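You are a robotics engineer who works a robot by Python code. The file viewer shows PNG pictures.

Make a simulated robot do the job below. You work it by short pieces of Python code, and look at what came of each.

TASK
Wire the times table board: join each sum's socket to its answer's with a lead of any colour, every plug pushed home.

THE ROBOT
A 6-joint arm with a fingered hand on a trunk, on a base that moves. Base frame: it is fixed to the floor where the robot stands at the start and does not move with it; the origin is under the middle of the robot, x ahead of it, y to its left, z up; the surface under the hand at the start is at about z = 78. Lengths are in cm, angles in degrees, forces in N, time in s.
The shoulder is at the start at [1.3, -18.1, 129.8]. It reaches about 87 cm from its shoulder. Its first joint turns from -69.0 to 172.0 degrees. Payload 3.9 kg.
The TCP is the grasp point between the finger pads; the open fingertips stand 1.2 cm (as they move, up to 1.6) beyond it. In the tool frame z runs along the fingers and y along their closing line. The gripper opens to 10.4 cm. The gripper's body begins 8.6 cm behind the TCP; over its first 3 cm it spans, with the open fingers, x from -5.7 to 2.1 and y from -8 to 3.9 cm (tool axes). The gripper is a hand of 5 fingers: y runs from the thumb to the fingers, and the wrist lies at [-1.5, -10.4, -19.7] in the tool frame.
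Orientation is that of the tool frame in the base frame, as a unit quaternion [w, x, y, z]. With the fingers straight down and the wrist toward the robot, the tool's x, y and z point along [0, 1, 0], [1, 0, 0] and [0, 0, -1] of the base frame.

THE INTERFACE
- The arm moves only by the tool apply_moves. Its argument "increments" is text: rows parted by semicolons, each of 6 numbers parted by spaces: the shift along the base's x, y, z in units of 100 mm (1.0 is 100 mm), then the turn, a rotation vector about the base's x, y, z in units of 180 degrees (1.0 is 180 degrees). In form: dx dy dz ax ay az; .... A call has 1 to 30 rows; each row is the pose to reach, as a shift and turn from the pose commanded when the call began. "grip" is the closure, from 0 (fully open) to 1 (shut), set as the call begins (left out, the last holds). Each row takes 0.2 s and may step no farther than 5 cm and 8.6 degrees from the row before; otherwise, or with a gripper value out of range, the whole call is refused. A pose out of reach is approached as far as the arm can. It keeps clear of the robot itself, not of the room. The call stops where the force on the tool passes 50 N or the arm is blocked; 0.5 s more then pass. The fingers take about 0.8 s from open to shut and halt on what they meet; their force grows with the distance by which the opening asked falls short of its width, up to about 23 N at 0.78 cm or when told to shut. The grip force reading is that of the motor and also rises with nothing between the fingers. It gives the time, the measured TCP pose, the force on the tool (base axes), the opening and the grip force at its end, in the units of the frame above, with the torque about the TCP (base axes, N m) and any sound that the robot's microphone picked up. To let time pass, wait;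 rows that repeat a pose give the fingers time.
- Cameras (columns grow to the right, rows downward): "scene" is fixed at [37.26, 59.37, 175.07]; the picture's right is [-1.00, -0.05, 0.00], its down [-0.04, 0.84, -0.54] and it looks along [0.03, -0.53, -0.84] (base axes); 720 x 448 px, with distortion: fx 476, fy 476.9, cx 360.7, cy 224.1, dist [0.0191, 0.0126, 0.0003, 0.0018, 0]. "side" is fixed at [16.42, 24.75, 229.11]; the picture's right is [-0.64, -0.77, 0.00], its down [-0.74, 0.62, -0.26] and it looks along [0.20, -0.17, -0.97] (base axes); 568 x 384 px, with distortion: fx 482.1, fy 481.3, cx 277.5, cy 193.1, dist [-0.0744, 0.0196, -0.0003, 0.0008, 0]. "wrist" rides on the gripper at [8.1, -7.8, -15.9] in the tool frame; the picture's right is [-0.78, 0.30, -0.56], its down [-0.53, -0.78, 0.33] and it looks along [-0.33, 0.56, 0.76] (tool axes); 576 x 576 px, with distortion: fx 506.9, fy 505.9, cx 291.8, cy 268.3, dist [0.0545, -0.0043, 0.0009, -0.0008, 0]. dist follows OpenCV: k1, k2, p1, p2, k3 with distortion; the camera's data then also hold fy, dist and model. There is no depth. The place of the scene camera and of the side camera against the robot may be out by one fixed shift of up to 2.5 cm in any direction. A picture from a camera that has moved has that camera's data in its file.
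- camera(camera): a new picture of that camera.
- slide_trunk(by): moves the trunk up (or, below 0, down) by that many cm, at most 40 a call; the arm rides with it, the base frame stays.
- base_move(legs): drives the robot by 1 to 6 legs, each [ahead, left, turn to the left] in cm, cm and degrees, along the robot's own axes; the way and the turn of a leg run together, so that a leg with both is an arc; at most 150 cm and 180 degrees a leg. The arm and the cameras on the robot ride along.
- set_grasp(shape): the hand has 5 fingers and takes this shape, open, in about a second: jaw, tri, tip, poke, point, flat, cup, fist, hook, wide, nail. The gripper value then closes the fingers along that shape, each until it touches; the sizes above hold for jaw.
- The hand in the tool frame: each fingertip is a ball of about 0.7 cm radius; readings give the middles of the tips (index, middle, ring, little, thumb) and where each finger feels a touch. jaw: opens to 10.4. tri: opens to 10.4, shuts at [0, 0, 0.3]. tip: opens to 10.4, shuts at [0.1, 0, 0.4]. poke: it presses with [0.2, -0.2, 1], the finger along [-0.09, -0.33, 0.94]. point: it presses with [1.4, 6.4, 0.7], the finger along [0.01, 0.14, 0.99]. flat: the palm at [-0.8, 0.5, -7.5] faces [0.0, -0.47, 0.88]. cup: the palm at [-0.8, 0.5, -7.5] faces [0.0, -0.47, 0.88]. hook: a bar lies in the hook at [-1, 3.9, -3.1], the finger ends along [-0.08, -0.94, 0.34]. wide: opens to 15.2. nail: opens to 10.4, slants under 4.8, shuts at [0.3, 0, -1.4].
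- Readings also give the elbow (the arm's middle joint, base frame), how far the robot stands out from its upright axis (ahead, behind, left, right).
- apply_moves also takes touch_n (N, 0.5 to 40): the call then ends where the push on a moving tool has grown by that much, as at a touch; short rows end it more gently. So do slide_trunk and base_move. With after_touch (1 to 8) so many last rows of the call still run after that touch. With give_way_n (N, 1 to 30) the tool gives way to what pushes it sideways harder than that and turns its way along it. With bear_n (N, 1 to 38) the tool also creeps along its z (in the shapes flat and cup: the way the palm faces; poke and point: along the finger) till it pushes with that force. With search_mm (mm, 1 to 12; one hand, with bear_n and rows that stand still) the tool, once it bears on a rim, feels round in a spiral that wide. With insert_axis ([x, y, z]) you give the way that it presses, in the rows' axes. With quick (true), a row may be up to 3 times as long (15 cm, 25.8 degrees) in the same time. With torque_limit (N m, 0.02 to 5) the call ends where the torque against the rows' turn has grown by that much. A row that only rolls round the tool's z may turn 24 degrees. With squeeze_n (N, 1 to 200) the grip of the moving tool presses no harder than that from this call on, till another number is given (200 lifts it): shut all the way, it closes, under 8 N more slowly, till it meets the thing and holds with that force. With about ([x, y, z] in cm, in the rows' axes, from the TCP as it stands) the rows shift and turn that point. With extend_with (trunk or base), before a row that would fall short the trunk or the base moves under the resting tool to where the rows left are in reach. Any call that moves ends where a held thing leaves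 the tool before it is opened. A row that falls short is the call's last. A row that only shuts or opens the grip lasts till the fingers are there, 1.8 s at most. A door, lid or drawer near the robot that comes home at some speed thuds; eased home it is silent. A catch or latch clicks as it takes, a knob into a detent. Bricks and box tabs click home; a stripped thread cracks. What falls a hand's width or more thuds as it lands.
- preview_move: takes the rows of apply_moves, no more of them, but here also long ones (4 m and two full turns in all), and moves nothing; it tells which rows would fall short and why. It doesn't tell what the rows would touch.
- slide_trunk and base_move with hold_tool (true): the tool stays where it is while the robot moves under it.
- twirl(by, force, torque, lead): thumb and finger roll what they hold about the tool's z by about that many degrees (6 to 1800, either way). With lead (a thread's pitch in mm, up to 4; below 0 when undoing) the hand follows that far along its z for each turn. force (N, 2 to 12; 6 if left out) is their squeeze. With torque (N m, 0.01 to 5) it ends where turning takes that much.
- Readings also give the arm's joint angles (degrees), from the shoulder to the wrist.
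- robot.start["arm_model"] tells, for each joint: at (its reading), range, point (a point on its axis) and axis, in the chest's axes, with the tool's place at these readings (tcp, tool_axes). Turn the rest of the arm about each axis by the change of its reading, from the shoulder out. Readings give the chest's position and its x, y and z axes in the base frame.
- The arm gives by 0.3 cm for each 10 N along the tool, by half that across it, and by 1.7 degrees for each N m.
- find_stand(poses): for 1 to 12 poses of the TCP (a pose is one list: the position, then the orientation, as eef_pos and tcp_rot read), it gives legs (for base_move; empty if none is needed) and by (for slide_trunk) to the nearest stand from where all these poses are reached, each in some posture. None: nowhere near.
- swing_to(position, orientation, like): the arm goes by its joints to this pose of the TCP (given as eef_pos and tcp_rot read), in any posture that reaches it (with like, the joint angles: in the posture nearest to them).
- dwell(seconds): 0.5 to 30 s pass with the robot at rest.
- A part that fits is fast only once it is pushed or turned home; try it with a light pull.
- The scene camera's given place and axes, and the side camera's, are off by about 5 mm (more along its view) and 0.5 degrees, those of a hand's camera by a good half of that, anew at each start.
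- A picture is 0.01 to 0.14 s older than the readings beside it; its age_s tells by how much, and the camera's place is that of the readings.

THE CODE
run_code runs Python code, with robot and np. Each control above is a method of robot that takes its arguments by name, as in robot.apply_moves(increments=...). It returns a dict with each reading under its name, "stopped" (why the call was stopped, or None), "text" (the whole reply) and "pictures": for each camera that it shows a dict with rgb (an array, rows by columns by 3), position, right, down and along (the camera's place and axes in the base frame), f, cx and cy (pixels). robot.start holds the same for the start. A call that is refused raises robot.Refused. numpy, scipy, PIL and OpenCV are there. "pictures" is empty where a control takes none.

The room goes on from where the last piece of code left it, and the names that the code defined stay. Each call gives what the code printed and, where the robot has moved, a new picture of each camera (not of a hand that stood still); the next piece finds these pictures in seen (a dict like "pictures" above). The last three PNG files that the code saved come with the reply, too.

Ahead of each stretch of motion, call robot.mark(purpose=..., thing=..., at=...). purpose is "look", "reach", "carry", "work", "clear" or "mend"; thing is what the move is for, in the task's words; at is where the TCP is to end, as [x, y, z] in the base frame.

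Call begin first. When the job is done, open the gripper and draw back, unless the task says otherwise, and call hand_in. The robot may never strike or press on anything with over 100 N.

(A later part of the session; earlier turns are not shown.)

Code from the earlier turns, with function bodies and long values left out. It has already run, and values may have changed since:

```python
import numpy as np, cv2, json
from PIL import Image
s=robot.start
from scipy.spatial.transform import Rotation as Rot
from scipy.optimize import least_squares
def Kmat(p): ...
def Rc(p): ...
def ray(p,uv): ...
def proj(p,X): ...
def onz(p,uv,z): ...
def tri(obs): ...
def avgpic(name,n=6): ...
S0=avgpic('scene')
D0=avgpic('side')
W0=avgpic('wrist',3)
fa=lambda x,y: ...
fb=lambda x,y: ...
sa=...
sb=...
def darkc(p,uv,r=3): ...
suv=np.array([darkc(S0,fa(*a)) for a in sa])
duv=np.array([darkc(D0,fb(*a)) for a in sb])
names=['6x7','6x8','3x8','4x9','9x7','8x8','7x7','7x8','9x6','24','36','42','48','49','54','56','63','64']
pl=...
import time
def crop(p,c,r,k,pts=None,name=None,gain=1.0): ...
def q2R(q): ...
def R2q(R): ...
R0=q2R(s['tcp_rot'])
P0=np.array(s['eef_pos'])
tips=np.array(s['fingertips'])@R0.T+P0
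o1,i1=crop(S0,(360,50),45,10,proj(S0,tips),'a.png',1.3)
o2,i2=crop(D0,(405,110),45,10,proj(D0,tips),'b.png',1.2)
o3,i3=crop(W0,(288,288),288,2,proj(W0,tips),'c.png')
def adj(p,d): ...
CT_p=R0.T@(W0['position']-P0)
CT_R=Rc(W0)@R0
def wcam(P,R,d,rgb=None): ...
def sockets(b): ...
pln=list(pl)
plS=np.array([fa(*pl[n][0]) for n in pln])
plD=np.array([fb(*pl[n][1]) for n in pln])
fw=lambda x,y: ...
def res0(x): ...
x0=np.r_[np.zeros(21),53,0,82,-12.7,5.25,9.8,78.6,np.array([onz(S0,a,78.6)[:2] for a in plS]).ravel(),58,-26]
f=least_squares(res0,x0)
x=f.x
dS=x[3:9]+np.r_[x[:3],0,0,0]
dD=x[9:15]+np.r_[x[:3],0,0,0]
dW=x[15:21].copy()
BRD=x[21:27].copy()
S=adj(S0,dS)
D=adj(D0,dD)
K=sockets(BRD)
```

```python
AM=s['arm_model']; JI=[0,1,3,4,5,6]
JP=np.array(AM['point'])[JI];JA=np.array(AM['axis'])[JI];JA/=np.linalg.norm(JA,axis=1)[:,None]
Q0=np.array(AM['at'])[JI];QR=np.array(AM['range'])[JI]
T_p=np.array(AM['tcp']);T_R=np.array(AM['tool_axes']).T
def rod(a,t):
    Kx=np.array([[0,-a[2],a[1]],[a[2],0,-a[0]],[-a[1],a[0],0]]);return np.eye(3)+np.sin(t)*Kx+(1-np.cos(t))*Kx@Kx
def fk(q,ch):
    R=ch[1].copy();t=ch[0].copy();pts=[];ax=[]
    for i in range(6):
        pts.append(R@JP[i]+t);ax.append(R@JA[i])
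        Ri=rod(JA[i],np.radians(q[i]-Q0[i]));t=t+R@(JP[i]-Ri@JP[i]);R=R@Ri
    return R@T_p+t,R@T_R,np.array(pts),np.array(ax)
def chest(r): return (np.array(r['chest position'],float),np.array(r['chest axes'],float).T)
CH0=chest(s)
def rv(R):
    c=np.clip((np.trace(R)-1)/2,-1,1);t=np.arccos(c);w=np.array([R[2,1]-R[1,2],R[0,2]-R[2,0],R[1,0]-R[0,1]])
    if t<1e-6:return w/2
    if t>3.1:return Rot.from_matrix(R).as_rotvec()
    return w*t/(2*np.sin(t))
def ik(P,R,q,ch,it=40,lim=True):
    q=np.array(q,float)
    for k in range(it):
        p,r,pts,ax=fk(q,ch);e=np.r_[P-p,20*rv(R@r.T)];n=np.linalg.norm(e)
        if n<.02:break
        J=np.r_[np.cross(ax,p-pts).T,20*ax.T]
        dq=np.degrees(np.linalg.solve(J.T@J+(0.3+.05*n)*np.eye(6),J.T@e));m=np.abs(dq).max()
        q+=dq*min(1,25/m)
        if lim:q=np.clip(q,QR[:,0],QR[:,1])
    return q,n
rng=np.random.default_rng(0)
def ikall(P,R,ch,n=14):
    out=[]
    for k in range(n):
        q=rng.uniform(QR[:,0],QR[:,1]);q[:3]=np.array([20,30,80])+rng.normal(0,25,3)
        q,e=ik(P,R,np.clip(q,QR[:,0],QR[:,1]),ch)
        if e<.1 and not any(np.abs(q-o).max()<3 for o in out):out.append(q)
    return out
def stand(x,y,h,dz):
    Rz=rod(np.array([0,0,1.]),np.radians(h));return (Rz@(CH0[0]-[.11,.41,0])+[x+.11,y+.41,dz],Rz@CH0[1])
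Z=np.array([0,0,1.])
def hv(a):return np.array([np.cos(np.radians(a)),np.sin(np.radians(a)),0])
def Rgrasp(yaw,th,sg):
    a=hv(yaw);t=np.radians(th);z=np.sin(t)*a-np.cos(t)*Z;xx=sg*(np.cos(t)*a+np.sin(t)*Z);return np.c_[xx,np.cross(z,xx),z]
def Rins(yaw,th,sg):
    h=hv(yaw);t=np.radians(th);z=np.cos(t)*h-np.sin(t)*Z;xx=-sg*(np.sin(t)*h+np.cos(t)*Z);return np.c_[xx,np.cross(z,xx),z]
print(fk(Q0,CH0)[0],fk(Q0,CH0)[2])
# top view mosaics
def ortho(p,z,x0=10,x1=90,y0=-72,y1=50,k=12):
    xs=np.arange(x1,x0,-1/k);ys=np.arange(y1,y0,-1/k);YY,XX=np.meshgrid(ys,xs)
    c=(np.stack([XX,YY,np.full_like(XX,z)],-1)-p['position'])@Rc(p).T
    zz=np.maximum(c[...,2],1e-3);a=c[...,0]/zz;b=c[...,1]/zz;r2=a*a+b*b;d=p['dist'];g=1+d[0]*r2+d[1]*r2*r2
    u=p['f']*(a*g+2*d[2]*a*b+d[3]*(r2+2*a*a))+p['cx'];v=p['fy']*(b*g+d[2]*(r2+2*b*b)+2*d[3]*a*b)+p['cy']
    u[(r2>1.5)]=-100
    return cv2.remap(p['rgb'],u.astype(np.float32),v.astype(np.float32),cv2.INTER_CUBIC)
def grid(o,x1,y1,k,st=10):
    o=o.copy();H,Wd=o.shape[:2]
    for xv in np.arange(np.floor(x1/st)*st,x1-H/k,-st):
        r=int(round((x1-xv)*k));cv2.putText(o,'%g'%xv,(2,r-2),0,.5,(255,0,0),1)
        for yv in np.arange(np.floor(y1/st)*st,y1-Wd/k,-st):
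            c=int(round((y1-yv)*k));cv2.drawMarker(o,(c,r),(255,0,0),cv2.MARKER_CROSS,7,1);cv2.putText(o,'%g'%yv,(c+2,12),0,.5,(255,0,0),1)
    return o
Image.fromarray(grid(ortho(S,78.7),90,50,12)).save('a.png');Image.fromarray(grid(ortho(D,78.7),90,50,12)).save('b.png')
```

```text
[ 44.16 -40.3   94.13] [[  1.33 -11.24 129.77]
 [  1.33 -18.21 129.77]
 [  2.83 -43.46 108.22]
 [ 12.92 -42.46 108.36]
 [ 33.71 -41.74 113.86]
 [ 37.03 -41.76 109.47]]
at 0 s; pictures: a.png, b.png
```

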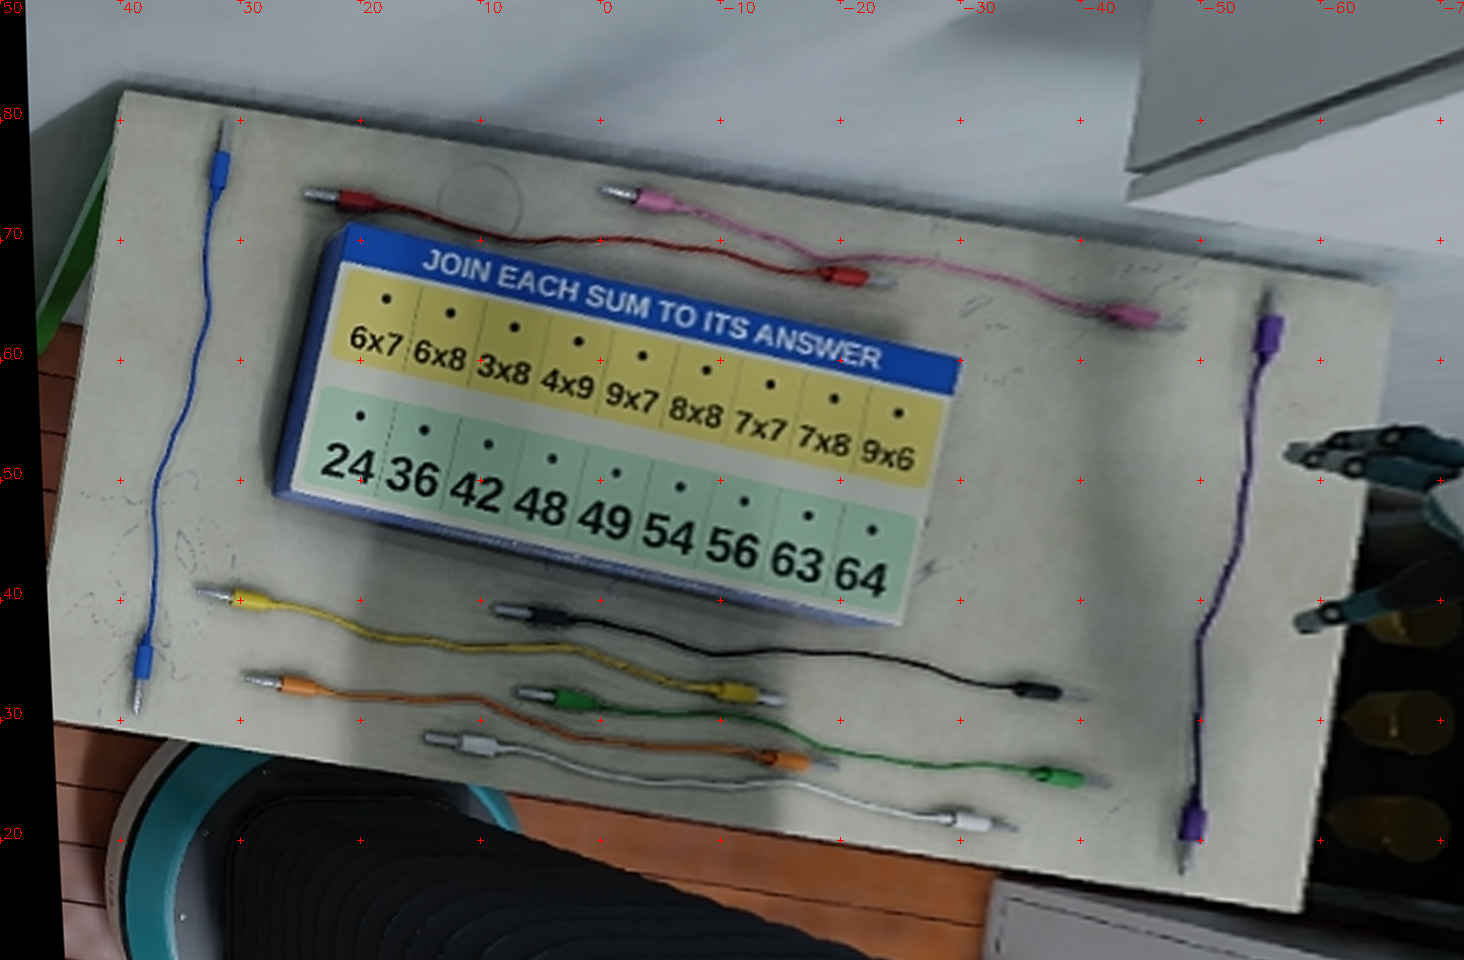

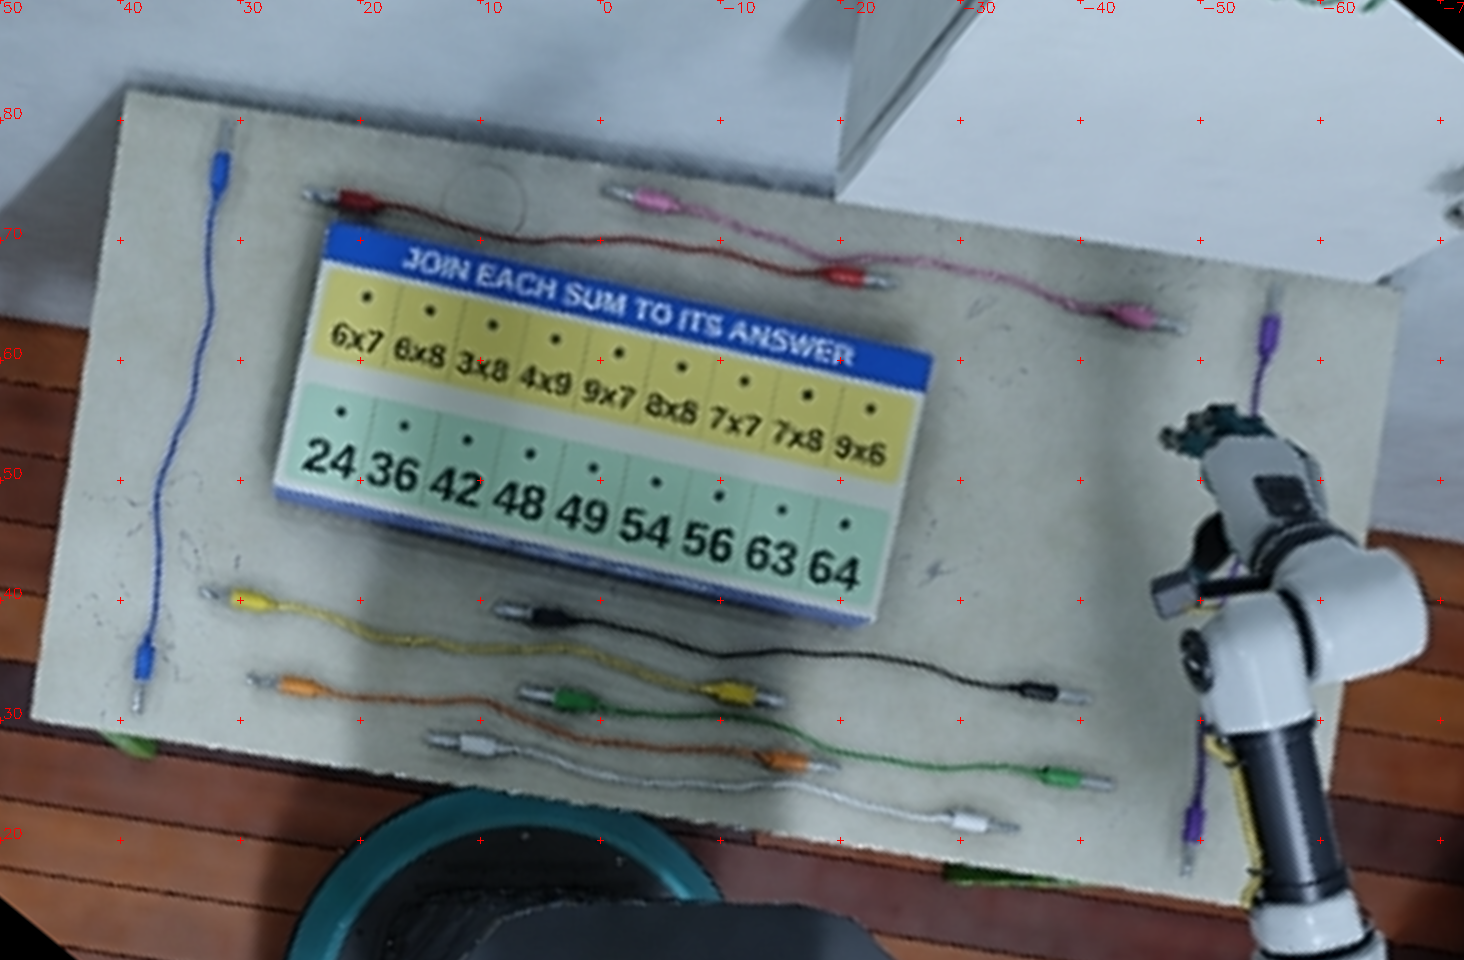

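```python
PLG={n:np.r_[p,78.7] for n,p in zip(pln,x[28:64].reshape(-1,2))}
YAW={n:(80 if n.endswith('L') else -99 if n.endswith('R') else -8 if n.endswith('far') else 172) for n in pln};YAW['pink L']=75;YAW['pink R']=-105
t0=time.time()
def show(qs,ch):
    return ' | '.join(' '.join('%d'%v for v in q) for q in qs) if qs else '-'
for st in [(0,0,0,0),(0,0,0,-10)]:
    ch=stand(*st);print('STAND',st)
    for n in pln:
        for sg in (1,-1):
            print('%-12s'%n,'P' if sg>0 else 'M',show(ikall(PLG[n],Rgrasp(YAW[n],45,sg),ch,8),ch))
print(time.time()-t0)
```

```text
STAND (0, 0, 0, 0)
purple far   P -
purple far   M -
purple near  P -
purple near  M 5 22 69 -18 -114 70
pink R       P -
pink R       M -
pink L       P -
pink L       M -
red R        P -
red R        M -
red L        P -
red L        M -
blue far     P -
blue far     M -
blue near    P -
blue near    M -
black R      P -
black R      M -17 0 97 -54 -52 17 | -18 19 114 148 67 -170
black L      P -
black L      M 24 -3 49 -138 106 -2
green R      P -
green R      M -30 5 104 -53 -51 24 | -30 27 121 149 68 -160
green L      P -26 -7 98 -131 34 167
green L      M 9 -2 70 -135 112 0
white R      P -
white R      M -36 -10 106 -70 -45 26 | -37 6 127 134 62 -168
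white L      P -
white L      M 3 -12 75 -145 110 1
yellow R     P -
yellow R     M -
yellow L     P -
yellow L     M -
orange R     P -
orange R     M -
orange L     P -
orange L     M -
STAND (0, 0, 0, -10)
purple far   P 34 21 41 -33 -41 125
purple far   M -
purple near  P -
purple near  M -
pink R       P -
pink R       M 48 7 25 -53 -49 22
pink L       P 60 -6 16 37 -28 9
pink L       M -
red R        P -
red R        M 53 -8 35 123 63 -166
red L        P -
red L        M -
blue far     P -
blue far     M -
blue near    P -
blue near    M -
black R      P -
black R      M -16 -1 116 -46 -65 0
black L      P -15 -11 111 -152 53 -169
black L      M -
green R      P -
green R      M -31 5 125 -44 -64 6
green L      P -
green L      M -
white R      P -
white R      M -38 -21 127 -61 -48 0
white L      P -
white L      M -
yellow R     P -
yellow R     M -
yellow L     P -
yellow L     M -
orange R     P -
orange R     M -
orange L     P -
orange L     M -
15.528311967849731
at 0 s; pictures: none, as the robot has not moved
```

```python
def orth(R):
    u,_,vt=np.linalg.svd(R);return u@vt
T_R=orth(T_R)
def chest(r): return (np.array(r['chest position'],float),orth(np.array(r['chest axes'],float).T))
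CH0=chest(s)
KX=[np.array([[0,-a[2],a[1]],[a[2],0,-a[0]],[-a[1],a[0],0]]) for a in JA];KX2=[k@k for k in KX]
def fkv(q,ch):
    n=len(q);R=np.broadcast_to(ch[1],(n,3,3));t=np.broadcast_to(ch[0],(n,3));pts=[];ax=[];Rs=[]
    th=np.radians(q-Q0)
    for i in range(6):
        pts.append(R@JP[i]+t);ax.append(R@JA[i])
        Ri=np.eye(3)+np.sin(th[:,i])[:,None,None]*KX[i]+(1-np.cos(th[:,i]))[:,None,None]*KX2[i]
        t=t+np.einsum('nij,nj->ni',R,JP[i]-Ri@JP[i]);R=R@Ri
    return R@T_p+t,R@T_R,np.stack(pts,1),np.stack(ax,1)
def ikv(P,R,q,ch,it=60,lim=False):
    q=np.array(q,float)
    for k in range(it):
        p,r,pts,ax=fkv(q,ch);e=np.c_[P-p,20*Rot.from_matrix(R@r.transpose(0,2,1)).as_rotvec()];n=np.linalg.norm(e,axis=1)
        if n.max()<.01:break
        J=np.concatenate([np.cross(ax,p[:,None]-pts),20*ax],2)
        A=J@J.transpose(0,2,1)+(0.02+.3*n)[:,None,None]*np.eye(6)
        dq=np.degrees(np.linalg.solve(A,(J@e[...,None]))[...,0]);m=np.abs(dq).max(1)
        q+=dq*np.minimum(1,25/np.maximum(m,1e-9))[:,None]
        if lim:q=np.clip(q,QR[:,0],QR[:,1])
    return q,n
def ikall(P,R,ch,n=60,lim=True):
    q=rng.uniform(QR[:,0],QR[:,1],(n,6));q[:,:3]=np.array([20,20,80])+rng.normal(0,30,(n,3))
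    q,e=ikv(P,R,q,ch,45);q=(q+180)%360-180;out=[]
    for a,b in zip(q,e):
        ok=((a>=QR[:,0])&(a<=QR[:,1])).all() if lim else (a[2]>-10 and -60<a[1]<100)
        if b<.1 and ok and not any(np.abs(a-o).max()<3 for o in out):out.append(a)
    return out
t0=time.time()
for st in [(0,0,0,0)]:
    ch=stand(*st);print('STAND',st)
    for n in pln:
        for sg in (1,-1):
            print('%-12s'%n,'P' if sg>0 else 'M',show(ikall(PLG[n],Rgrasp(YAW[n],45,sg),ch,60,False),ch))
print(time.time()-t0)
def rowstr(P,R,Pc,Rc_):
    return ' '.join('%.4f'%v for v in np.r_[(P-Pc)/10,Rot.from_matrix(R@Rc_.T).as_rotvec()/np.pi])
for n in ['black L','purple far','yellow R']:
    r=robot.preview_move(increments=rowstr(PLG[n],Rgrasp(YAW[n],45,1),P0,R0));print(n,r['text'],r.keys())
```

```text
STAND (0, 0, 0, 0)
purple far   P -
purple far   M -
purple near  P -
purple near  M 4 38 75 174 118 -115 | 5 22 69 -18 -114 70
pink R       P -
pink R       M -
pink L       P -
pink L       M -
red R        P -
red R        M -
red L        P -
red L        M -
blue far     P -
blue far     M -
blue near    P -
blue near    M -
black R      P 19 11 66 150 127 6 | 21 0 52 -32 -119 -159
black R      M -17 0 97 -54 -52 17 | -18 19 113 148 67 -170
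black L      P -14 -9 90 -138 35 174 | -14 -28 102 18 -47 0
black L      M 22 -14 67 38 -115 -167 | 24 -3 49 -138 106 -2
green R      P 7 2 71 -32 -123 -163 | 6 17 83 156 131 7
green R      M -30 5 104 -53 -51 24 | -30 27 121 149 68 -160
green L      P -26 -7 98 -131 34 167 | -26 -28 113 24 -48 -7
green L      M 9 -2 70 -135 112 0 | 8 -15 87 37 -122 -166
white R      P 0 -7 79 -41 -125 -161 | 0 6 94 145 135 6
white R      M -36 -10 106 -70 -45 26 | -37 6 127 134 62 -168
white L      P -33 -24 96 -133 31 150 | -34 -45 110 22 -45 -25
white L      M 3 -28 87 21 -119 -170 | 3 -12 75 -145 110 1
yellow R     P 25 -16 54 138 130 25 | 27 -25 35 -36 -121 -134
yellow R     M -19 -36 83 -103 -49 36 | -21 -39 107 94 45 -174
yellow L     P -3 -49 55 -33 -10 33 | -3 -36 59 -166 13 175
yellow L     M -
orange R     P 9 -15 79 128 133 12 | 11 -24 59 -46 -124 -146
orange R     M -30 -34 93 -101 -42 36 | -32 -36 117 102 40 -177
orange L     P -23 -41 73 -139 16 139 | -23 -56 83 7 -23 -22
orange L     M 23 -25 40 -152 89 3 | 21 -37 51 18 -96 -165
2.2177305221557617
black L would fall short: row 1 (row 1: the arm would meet the robot's body; short by 22.2 cm and 21.0 degrees; no clear posture reaches the last pose from here; it does with the base 7.1 cm ahead and 7.1 to the left; with extend_with the robot looks for a place from which the rows are in reach)
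fingertips at the last pose, as now bent (base frame): [[44.5, 4.3, 79.0], [44.4, 3.1, 77.7], [44.1, 1.7, 76.8], [43.5, -0.7, 77.1], [32.8, 5.8, 78.7]] dict_keys(['stopped', 'text', 'would fall short', 'fingertips at the last pose, as now bent (base frame)', 'pictures'])
purple far would fall short: row 1 (row 1: the arm is stretched; short by 1.9 cm and 7.0 degrees; the last pose is in reach with the trunk moved by -10.0 cm; with extend_with the robot looks for a place from which the rows are in reach)
fingertips at the last pose, as now bent (base frame): [[61.9, -61.3, 79.0], [60.8, -61.2, 77.7], [59.3, -61.0, 76.8], [57.0, -60.5, 77.1], [63.1, -49.6, 78.7]] dict_keys(['stopped', 'text', 'would fall short', 'fingertips at the last pose, as now bent (base frame)', 'pictures'])
yellow R would fall short: row 1 (row 1: joint 5 at its end (1 is at the shoulder); short by 21.1 cm and 103.0 degrees; no clear posture reaches the last pose from here; it does with the base 0.0 cm ahead and 30.0 to the left and the trunk moved by -30.0; with extend_with the robot looks for a place from which the rows are in reach)
fingertips at the last pose, as now bent (base frame): [[26.4, -10.9, 79.0], [26.5, -9.7, 77.7], [26.7, -8.3, 76.8], [27.3, -5.9, 77.1], [38.1, -12.2, 78.7]] dict_keys(['stopped', 'text', 'would fall short', 'fingertips at the last pose, as now bent (base frame)', 'pictures'])
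at 0 s; pictures: scene, wrist, side
```

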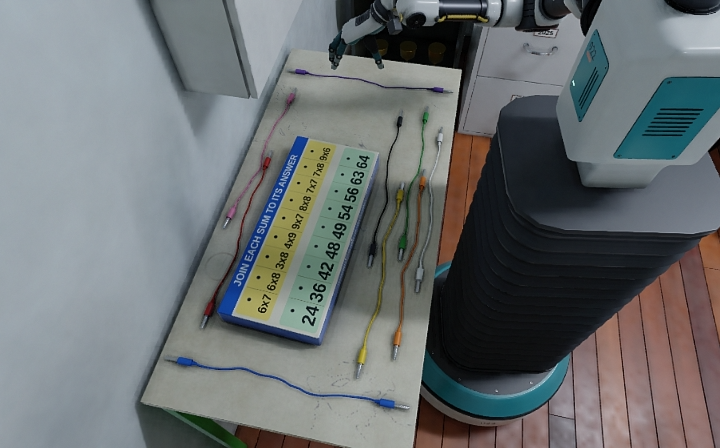

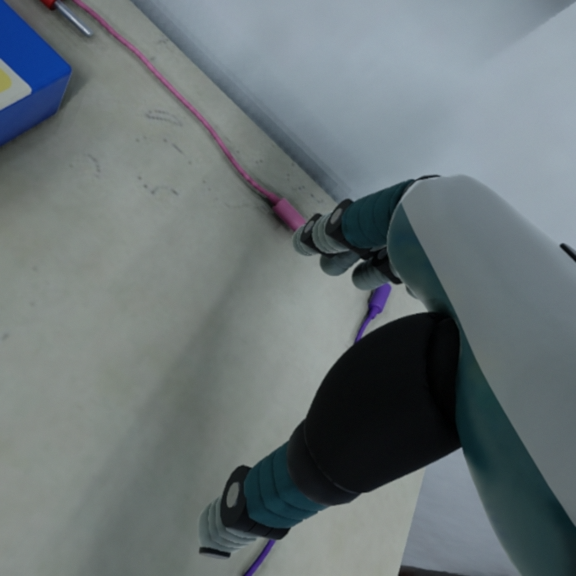

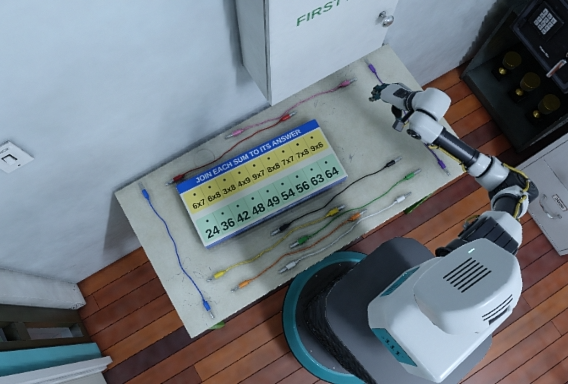

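```python
Image.fromarray(np.clip(S0['rgb'][0:448,320:720]*1.4,0,255).astype(np.uint8)).resize((1200,1344),Image.BICUBIC).save('a.png')
Image.fromarray(np.clip(D0['rgb']*1.2,0,255).astype(np.uint8)).resize((568*3,384*3),Image.BICUBIC).save('b.png')
Image.fromarray(grid(ortho(D,0,-60,110,-150,140,5),110,140,5,20)).save('c.png')
```

```text
at 0 s; pictures: a.png, b.png, c.png
```

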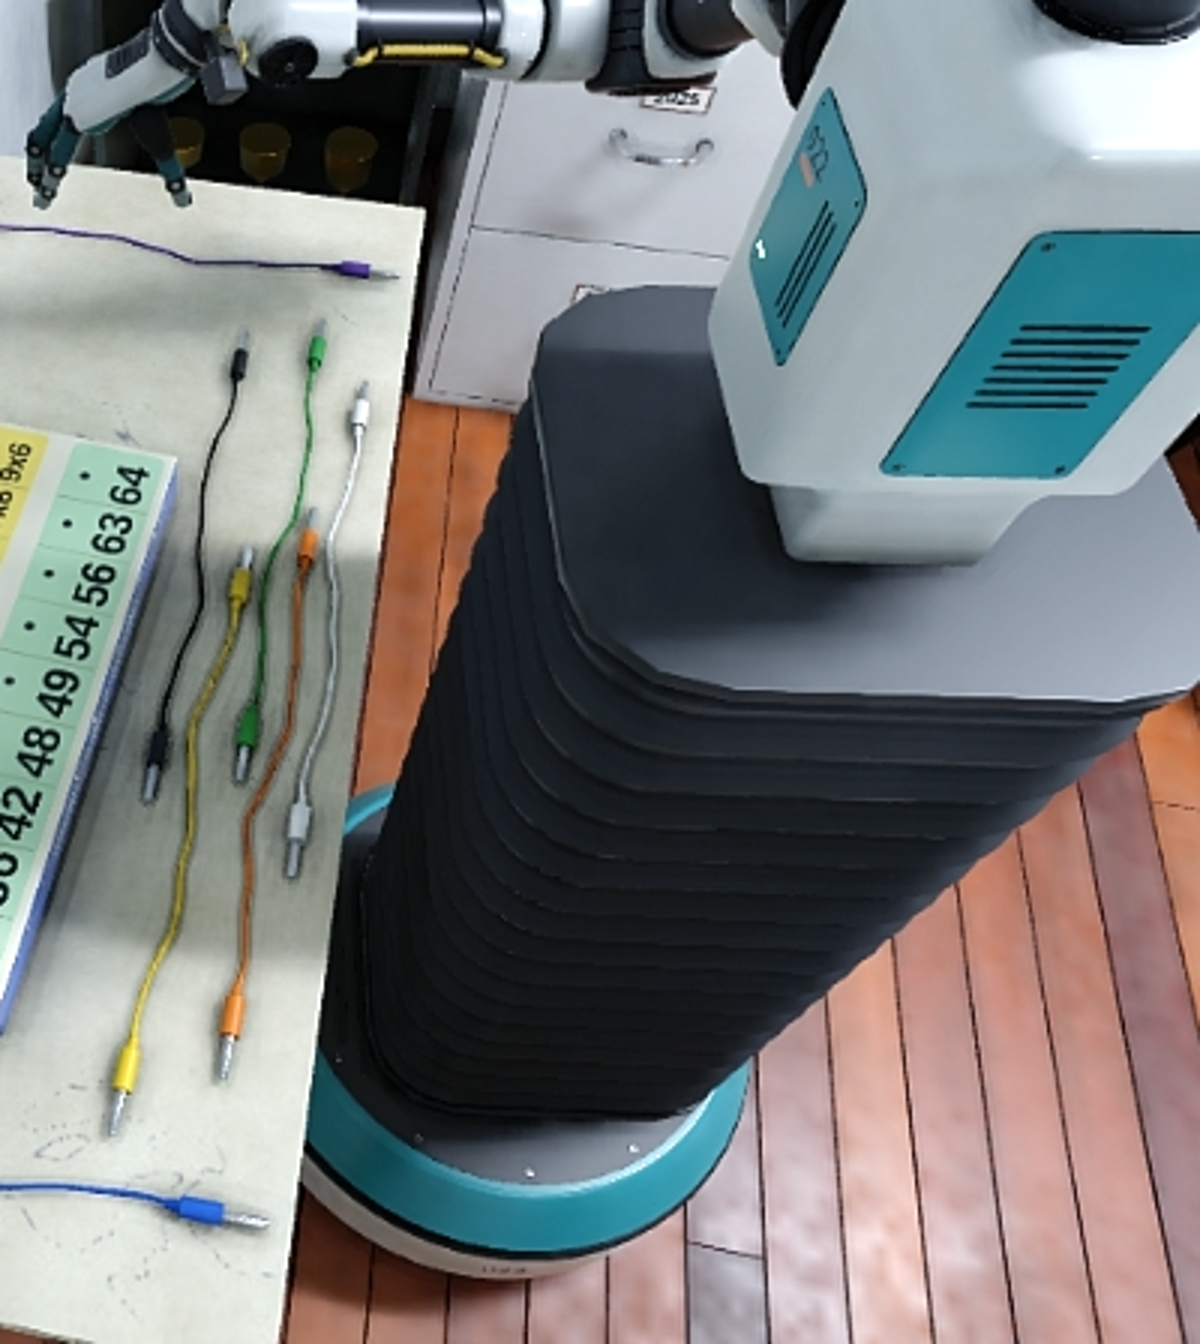

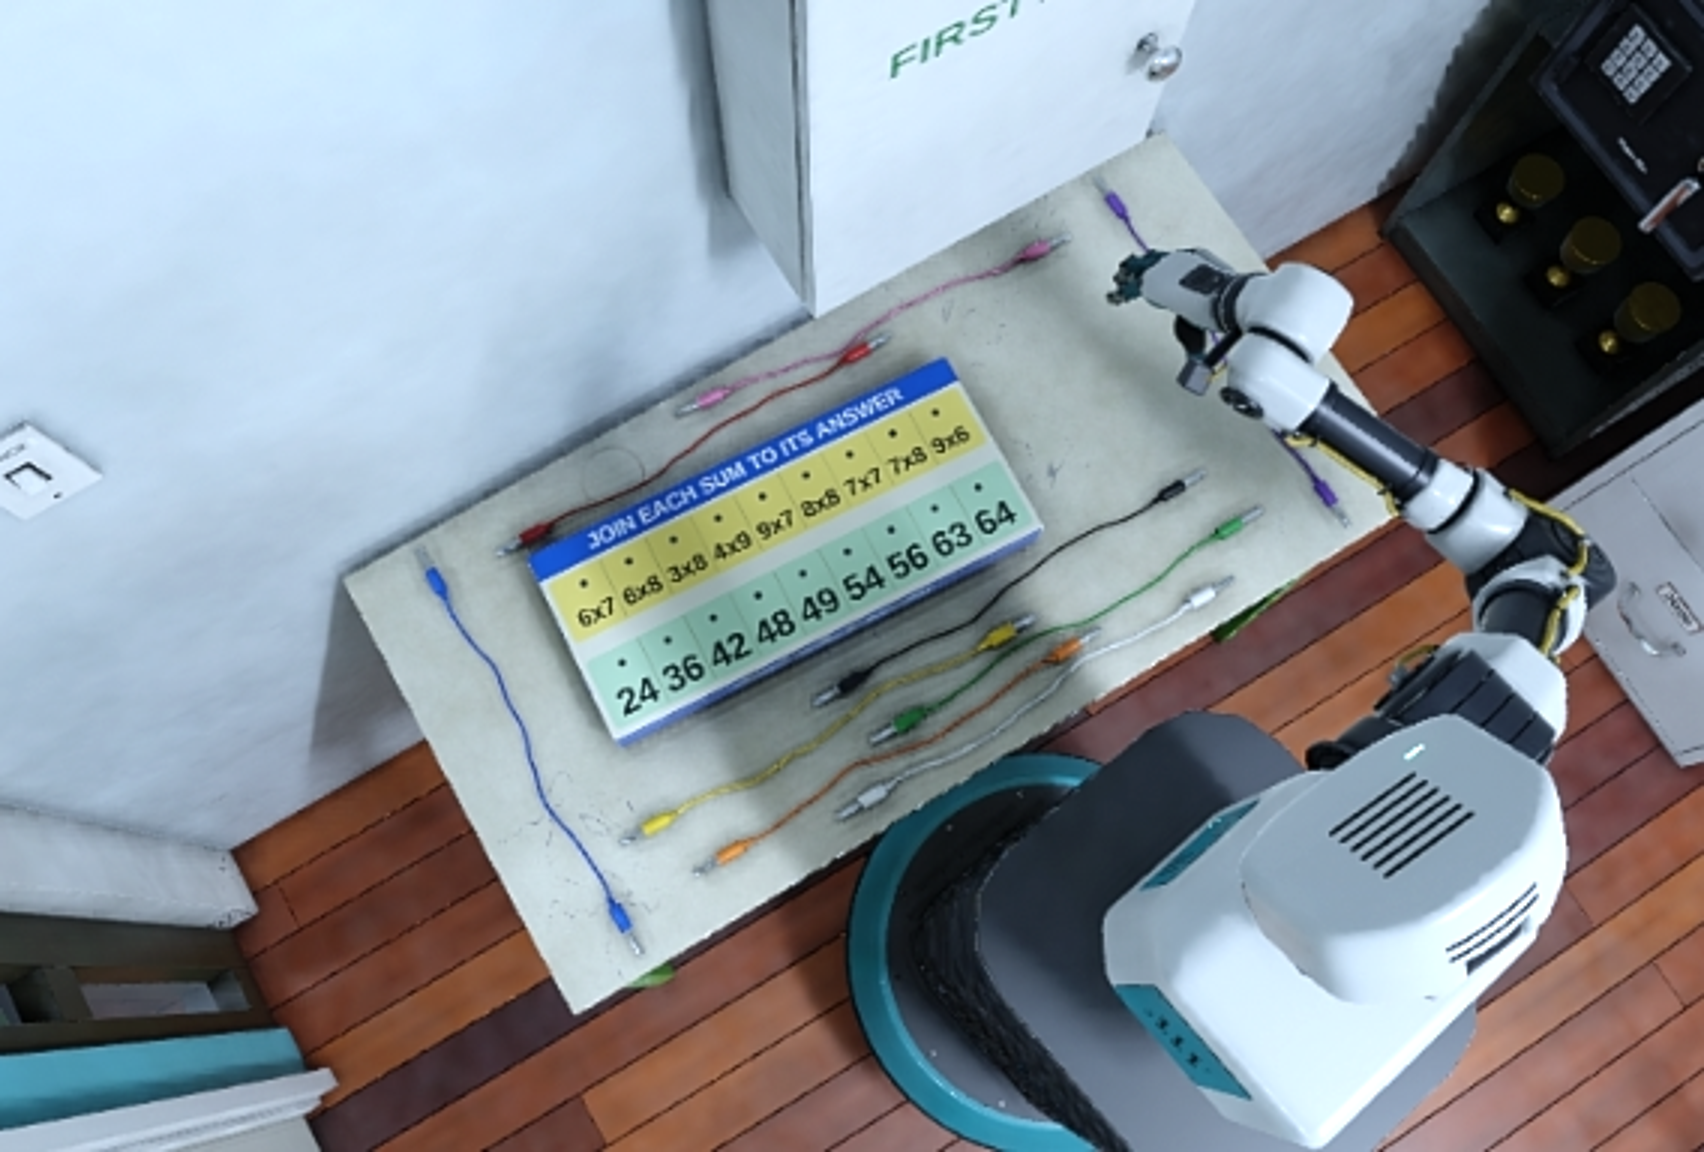

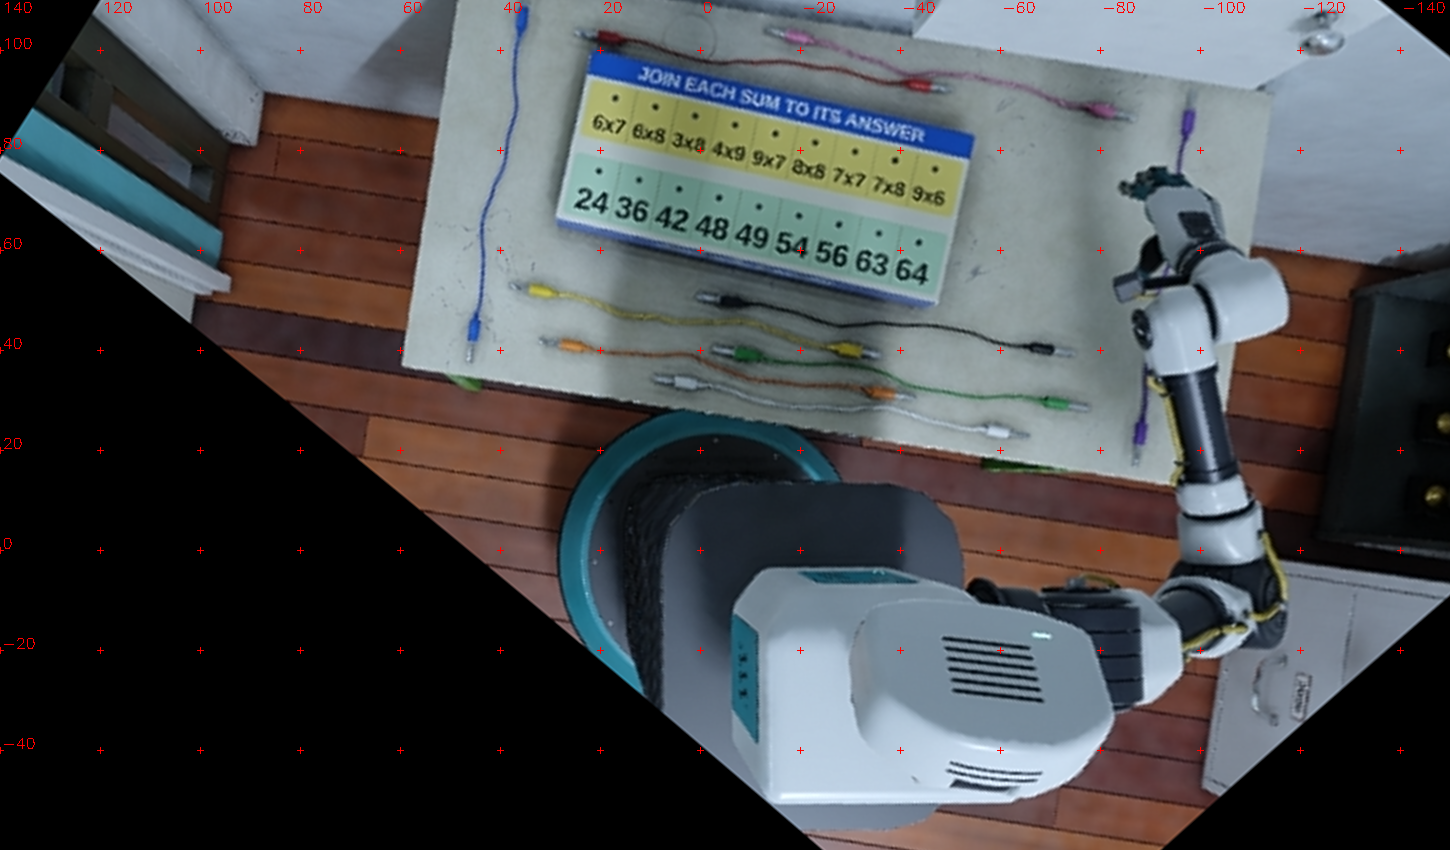

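```python
robot.mark(purpose='reach',thing='plug of the first lead',at=[44.1,-40.7,93.9])
r=robot.set_grasp(shape='tip');print(r['text'])
S1=adj(avgpic('scene'),dS);W1=avgpic('wrist',2);D1=adj(avgpic('side'),dD)
tips=np.array(r['fingertips'])@q2R(r['tcp_rot']).T+r['eef_pos']
crop(S1,(360,50),45,10,proj(S1,tips),'a.png',1.3);crop(D1,(405,110),45,10,proj(D1,tips),'b.png',1.2)
Wt=wcam(np.array(r['eef_pos']),q2R(r['tcp_rot']),dW,W1['rgb']);crop(Wt,(288,288),288,2,proj(Wt,tips),'c.png');
```

```text
clock: 0.9
eef_pos: [44.11, -40.73, 93.89]
tcp_rot: [0.0, 0.707, 0.707, 0.001]
contact_force: [-0.6, 0.6, -0.9]
torque: [0.0, 0.01, 0.03]
grip_width: 10.33
gripper_force: 0.0
shape: tip
fingertips: [[0.12, 5.81, 0.3], [-0.87, -0.41, -4.24], [-2.44, -0.76, -5.02], [-3.63, -0.89, -5.43], [-0.01, -5.93, 0.16]]
joint angles: [-3.5, 49.8, 0.0, 114.4, 38.7, -66.7, 20.1]
elbow: [2.86, -43.26, 108.37]
trunk travel left (down, up): [-40.0, 5.7]
robot x, y, heading: [0.11, 0.41, -0.1]
stands out: [50.8, 28.4, 28.4, 51.5]
chest position: [-2.66, -0.55, 129.7]
chest axes: [[1.0, 0.0, -0.0099], [0.0, 1.0, 0.0036], [0.0099, -0.0036, 0.9999]]
at 1 s; pictures: scene, wrist, side, a.png, b.png, c.png
```

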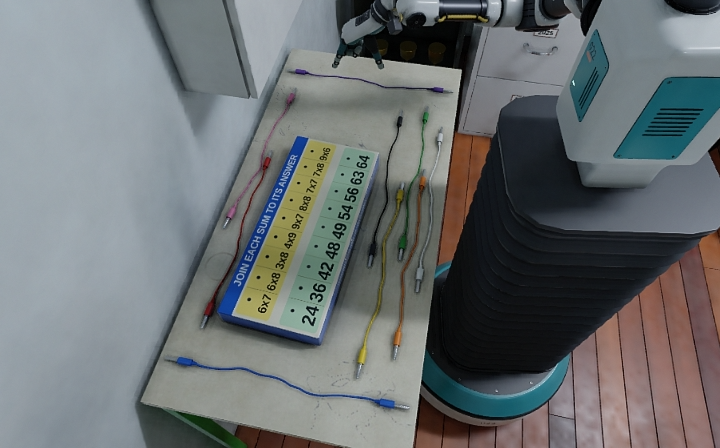

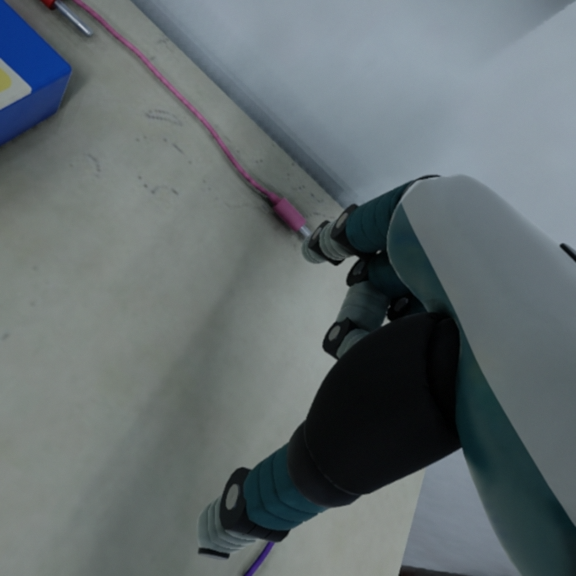

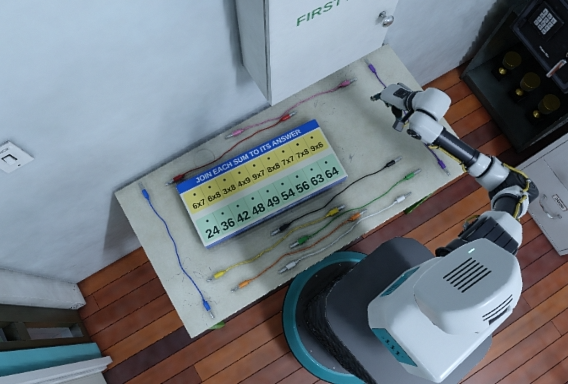

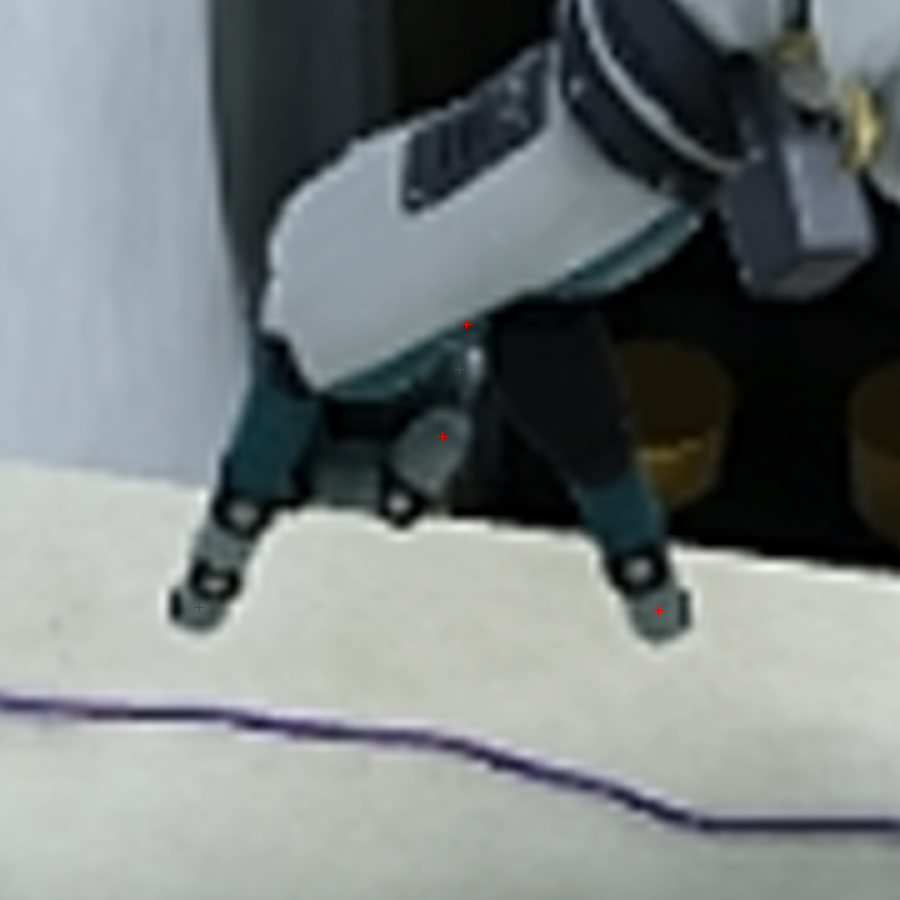

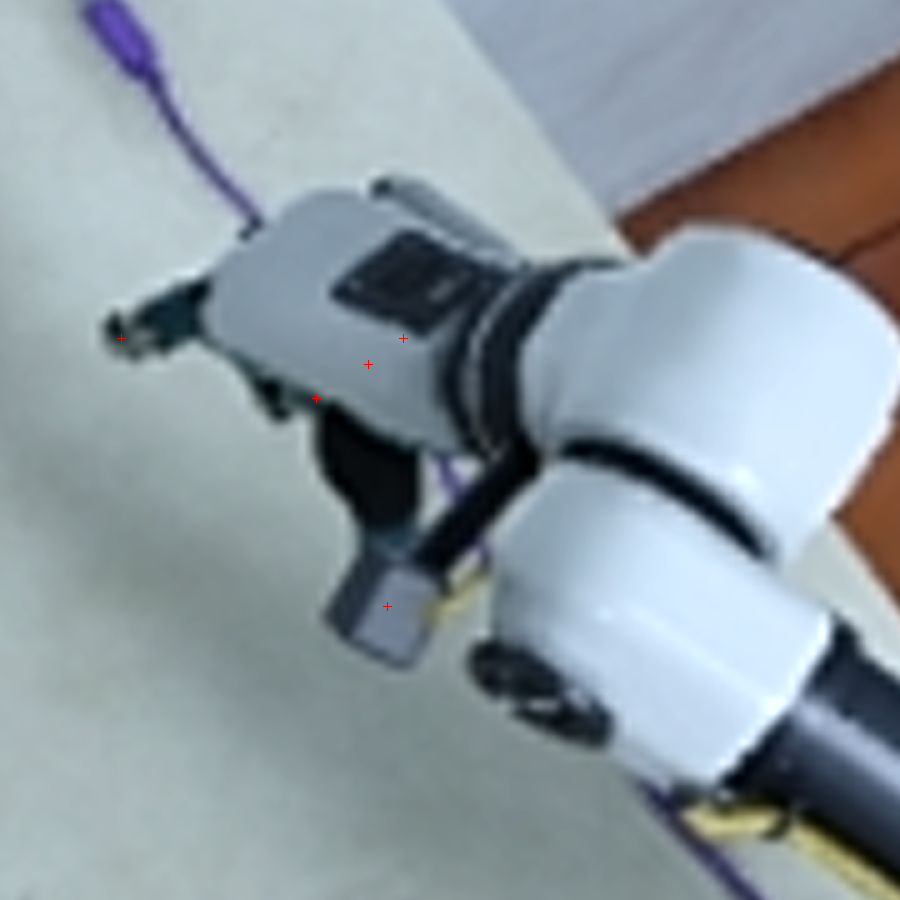

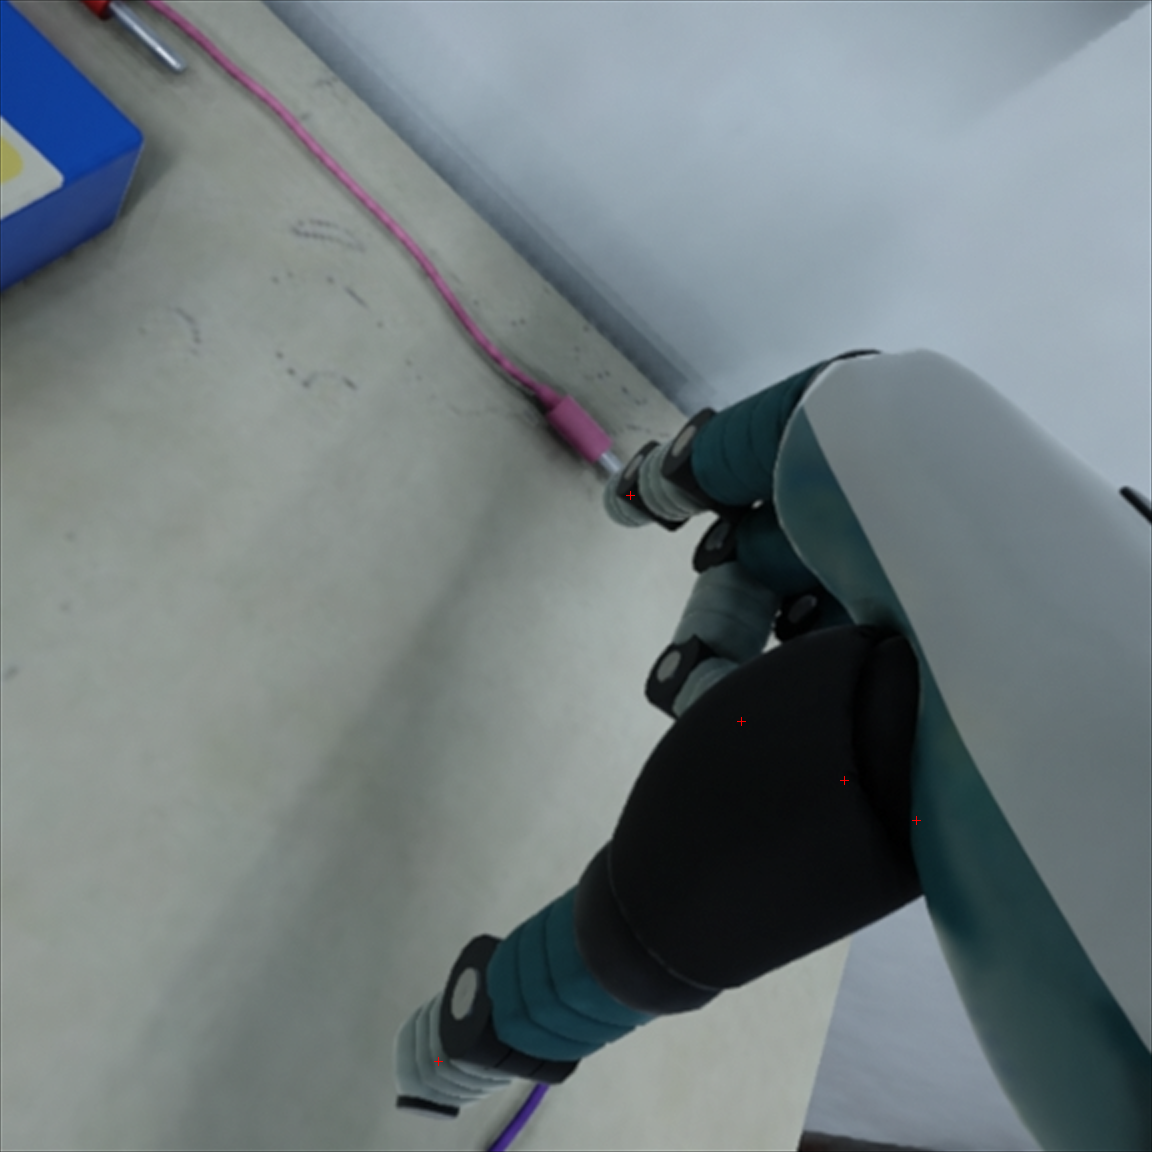

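```python
# spheres on links (chest frame at Q0): (link index = number of joints before it, centre, radius)
def seg(a,b,n): return [np.array(a)+(np.array(b)-np.array(a))*t for t in np.linspace(0,1,n)]
LS=[]
for c in seg([4.2,-25,-6],[5.7,-43,-21.3],6):LS.append((2,c,5.0))
LS.append((3,np.array([5.7,-43,-21.3]),6.0))
for c in seg([9,-43.5,-22],[16,-41.9,-21],3):LS.append((3,c,5.0))
for c in seg([19,-40.9,-20.3],[31,-36.8,-17.5],4):LS.append((4,c,3.8))
LS+= [(4,np.array([35,-35.8,-16.6]),4.6),(4,np.array([34.3,-33.6,-17.1]),3.8)]
LS+= [(5,np.array([36.4,-41,-15.4]),4.6),(5,np.array([37.3,-44.3,-14.7]),4.6),(5,np.array([39.2,-41.3,-18.8]),4.2)]
HS=[([-1.5,-6,-14],3.8),([-1.5,-3.2,-11.8],3.2),([0.3,-2.2,-11.5],2.2),([-3.6,-2.2,-11.5],2.2),([0.6,1.8,-8.3],1.7),([-1.5,1.5,-8.5],1.8),([-4.2,0.8,-9],1.6),([0.6,-0.3,-10],1.8),([-4,-0.6,-10.2],1.8),
 ([0,-3.4,-8.5],2.3),([0,-3,-6],1.9),([8.5,-8.6,-17.2],2.3),([5,-8.3,-16.5],1.2),
 ([-.9,.6,-2.3],.8),([-.9,3.1,-2.9],.9),([-2.5,.2,-3.1],.8),([-2.6,2.7,-3.4],.9),([-3.8,0,-3.8],.75),([-4,2,-4.2],.85),([-4.1,1.5,-6.5],1.0),([-2.6,2.3,-6],1.0),([-.9,2.6,-5.5],1.0),
 ([.2,2.4,-1.6],.8),([.3,3.2,-3.8],.9),([.4,2.8,-6],1.0),([0,-2.3,-1.8],.9),([0,-2.6,-3.8],1.1)]
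HC=np.array([h[0] for h in HS],float);HR=np.array([h[1] for h in HS])
LI=np.array([l[0] for l in LS]);LC=np.array([l[1] for l in LS]);LR=np.array([l[2] for l in LS])
def spheres(q,ch):
    q=np.atleast_2d(q);n=len(q);R=np.broadcast_to(ch[1],(n,3,3));t=np.broadcast_to(ch[0],(n,3));out=np.zeros((n,len(LS),3));th=np.radians(q-Q0)
    for i in range(6):
        Ri=np.eye(3)+np.sin(th[:,i])[:,None,None]*KX[i]+(1-np.cos(th[:,i]))[:,None,None]*KX2[i]
        t=t+np.einsum('nij,nj->ni',R,JP[i]-Ri@JP[i]);R=R@Ri
        m=LI==i+1
        if m.any():out[:,m]=np.einsum('nij,kj->nki',R,LC[m])+t[:,None]
    P=R@T_p+t;Rt=R@T_R
    return out,np.einsum('nij,kj->nki',Rt,HC)+P[:,None]
def drawsph(p,q,ch,c,r,k):
    o,(x0,y0,k)=crop(p,c,r,k,gain=1.2);a,h=spheres(q,ch)
    for C,rr in list(zip(a[0],LR))+list(zip(h[0],HR)):
        uv=proj(p,C);d=(C-p['position'])@p['along']
        cv2.circle(o,(int((uv[0]-x0+.5)*k),int((uv[1]-y0+.5)*k)),int(rr*p['f']/d*k),(255,0,0),1)
    return o
def qof(r): return np.array(r['joint angles'])[JI]
Image.fromarray(drawsph(D1,qof(r),chest(r),(455,150),100,6)).save('a.png')
Image.fromarray(drawsph(S1,qof(r),chest(r),(440,60),130,5)[300:750]).save('b.png')
print(onz(D,((1150+.5)/3-.5,(135+.5)/3-.5),110))
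```

```text
[ 56.13 -46.62 110.  ]
at 1 s; pictures: a.png, b.png
```

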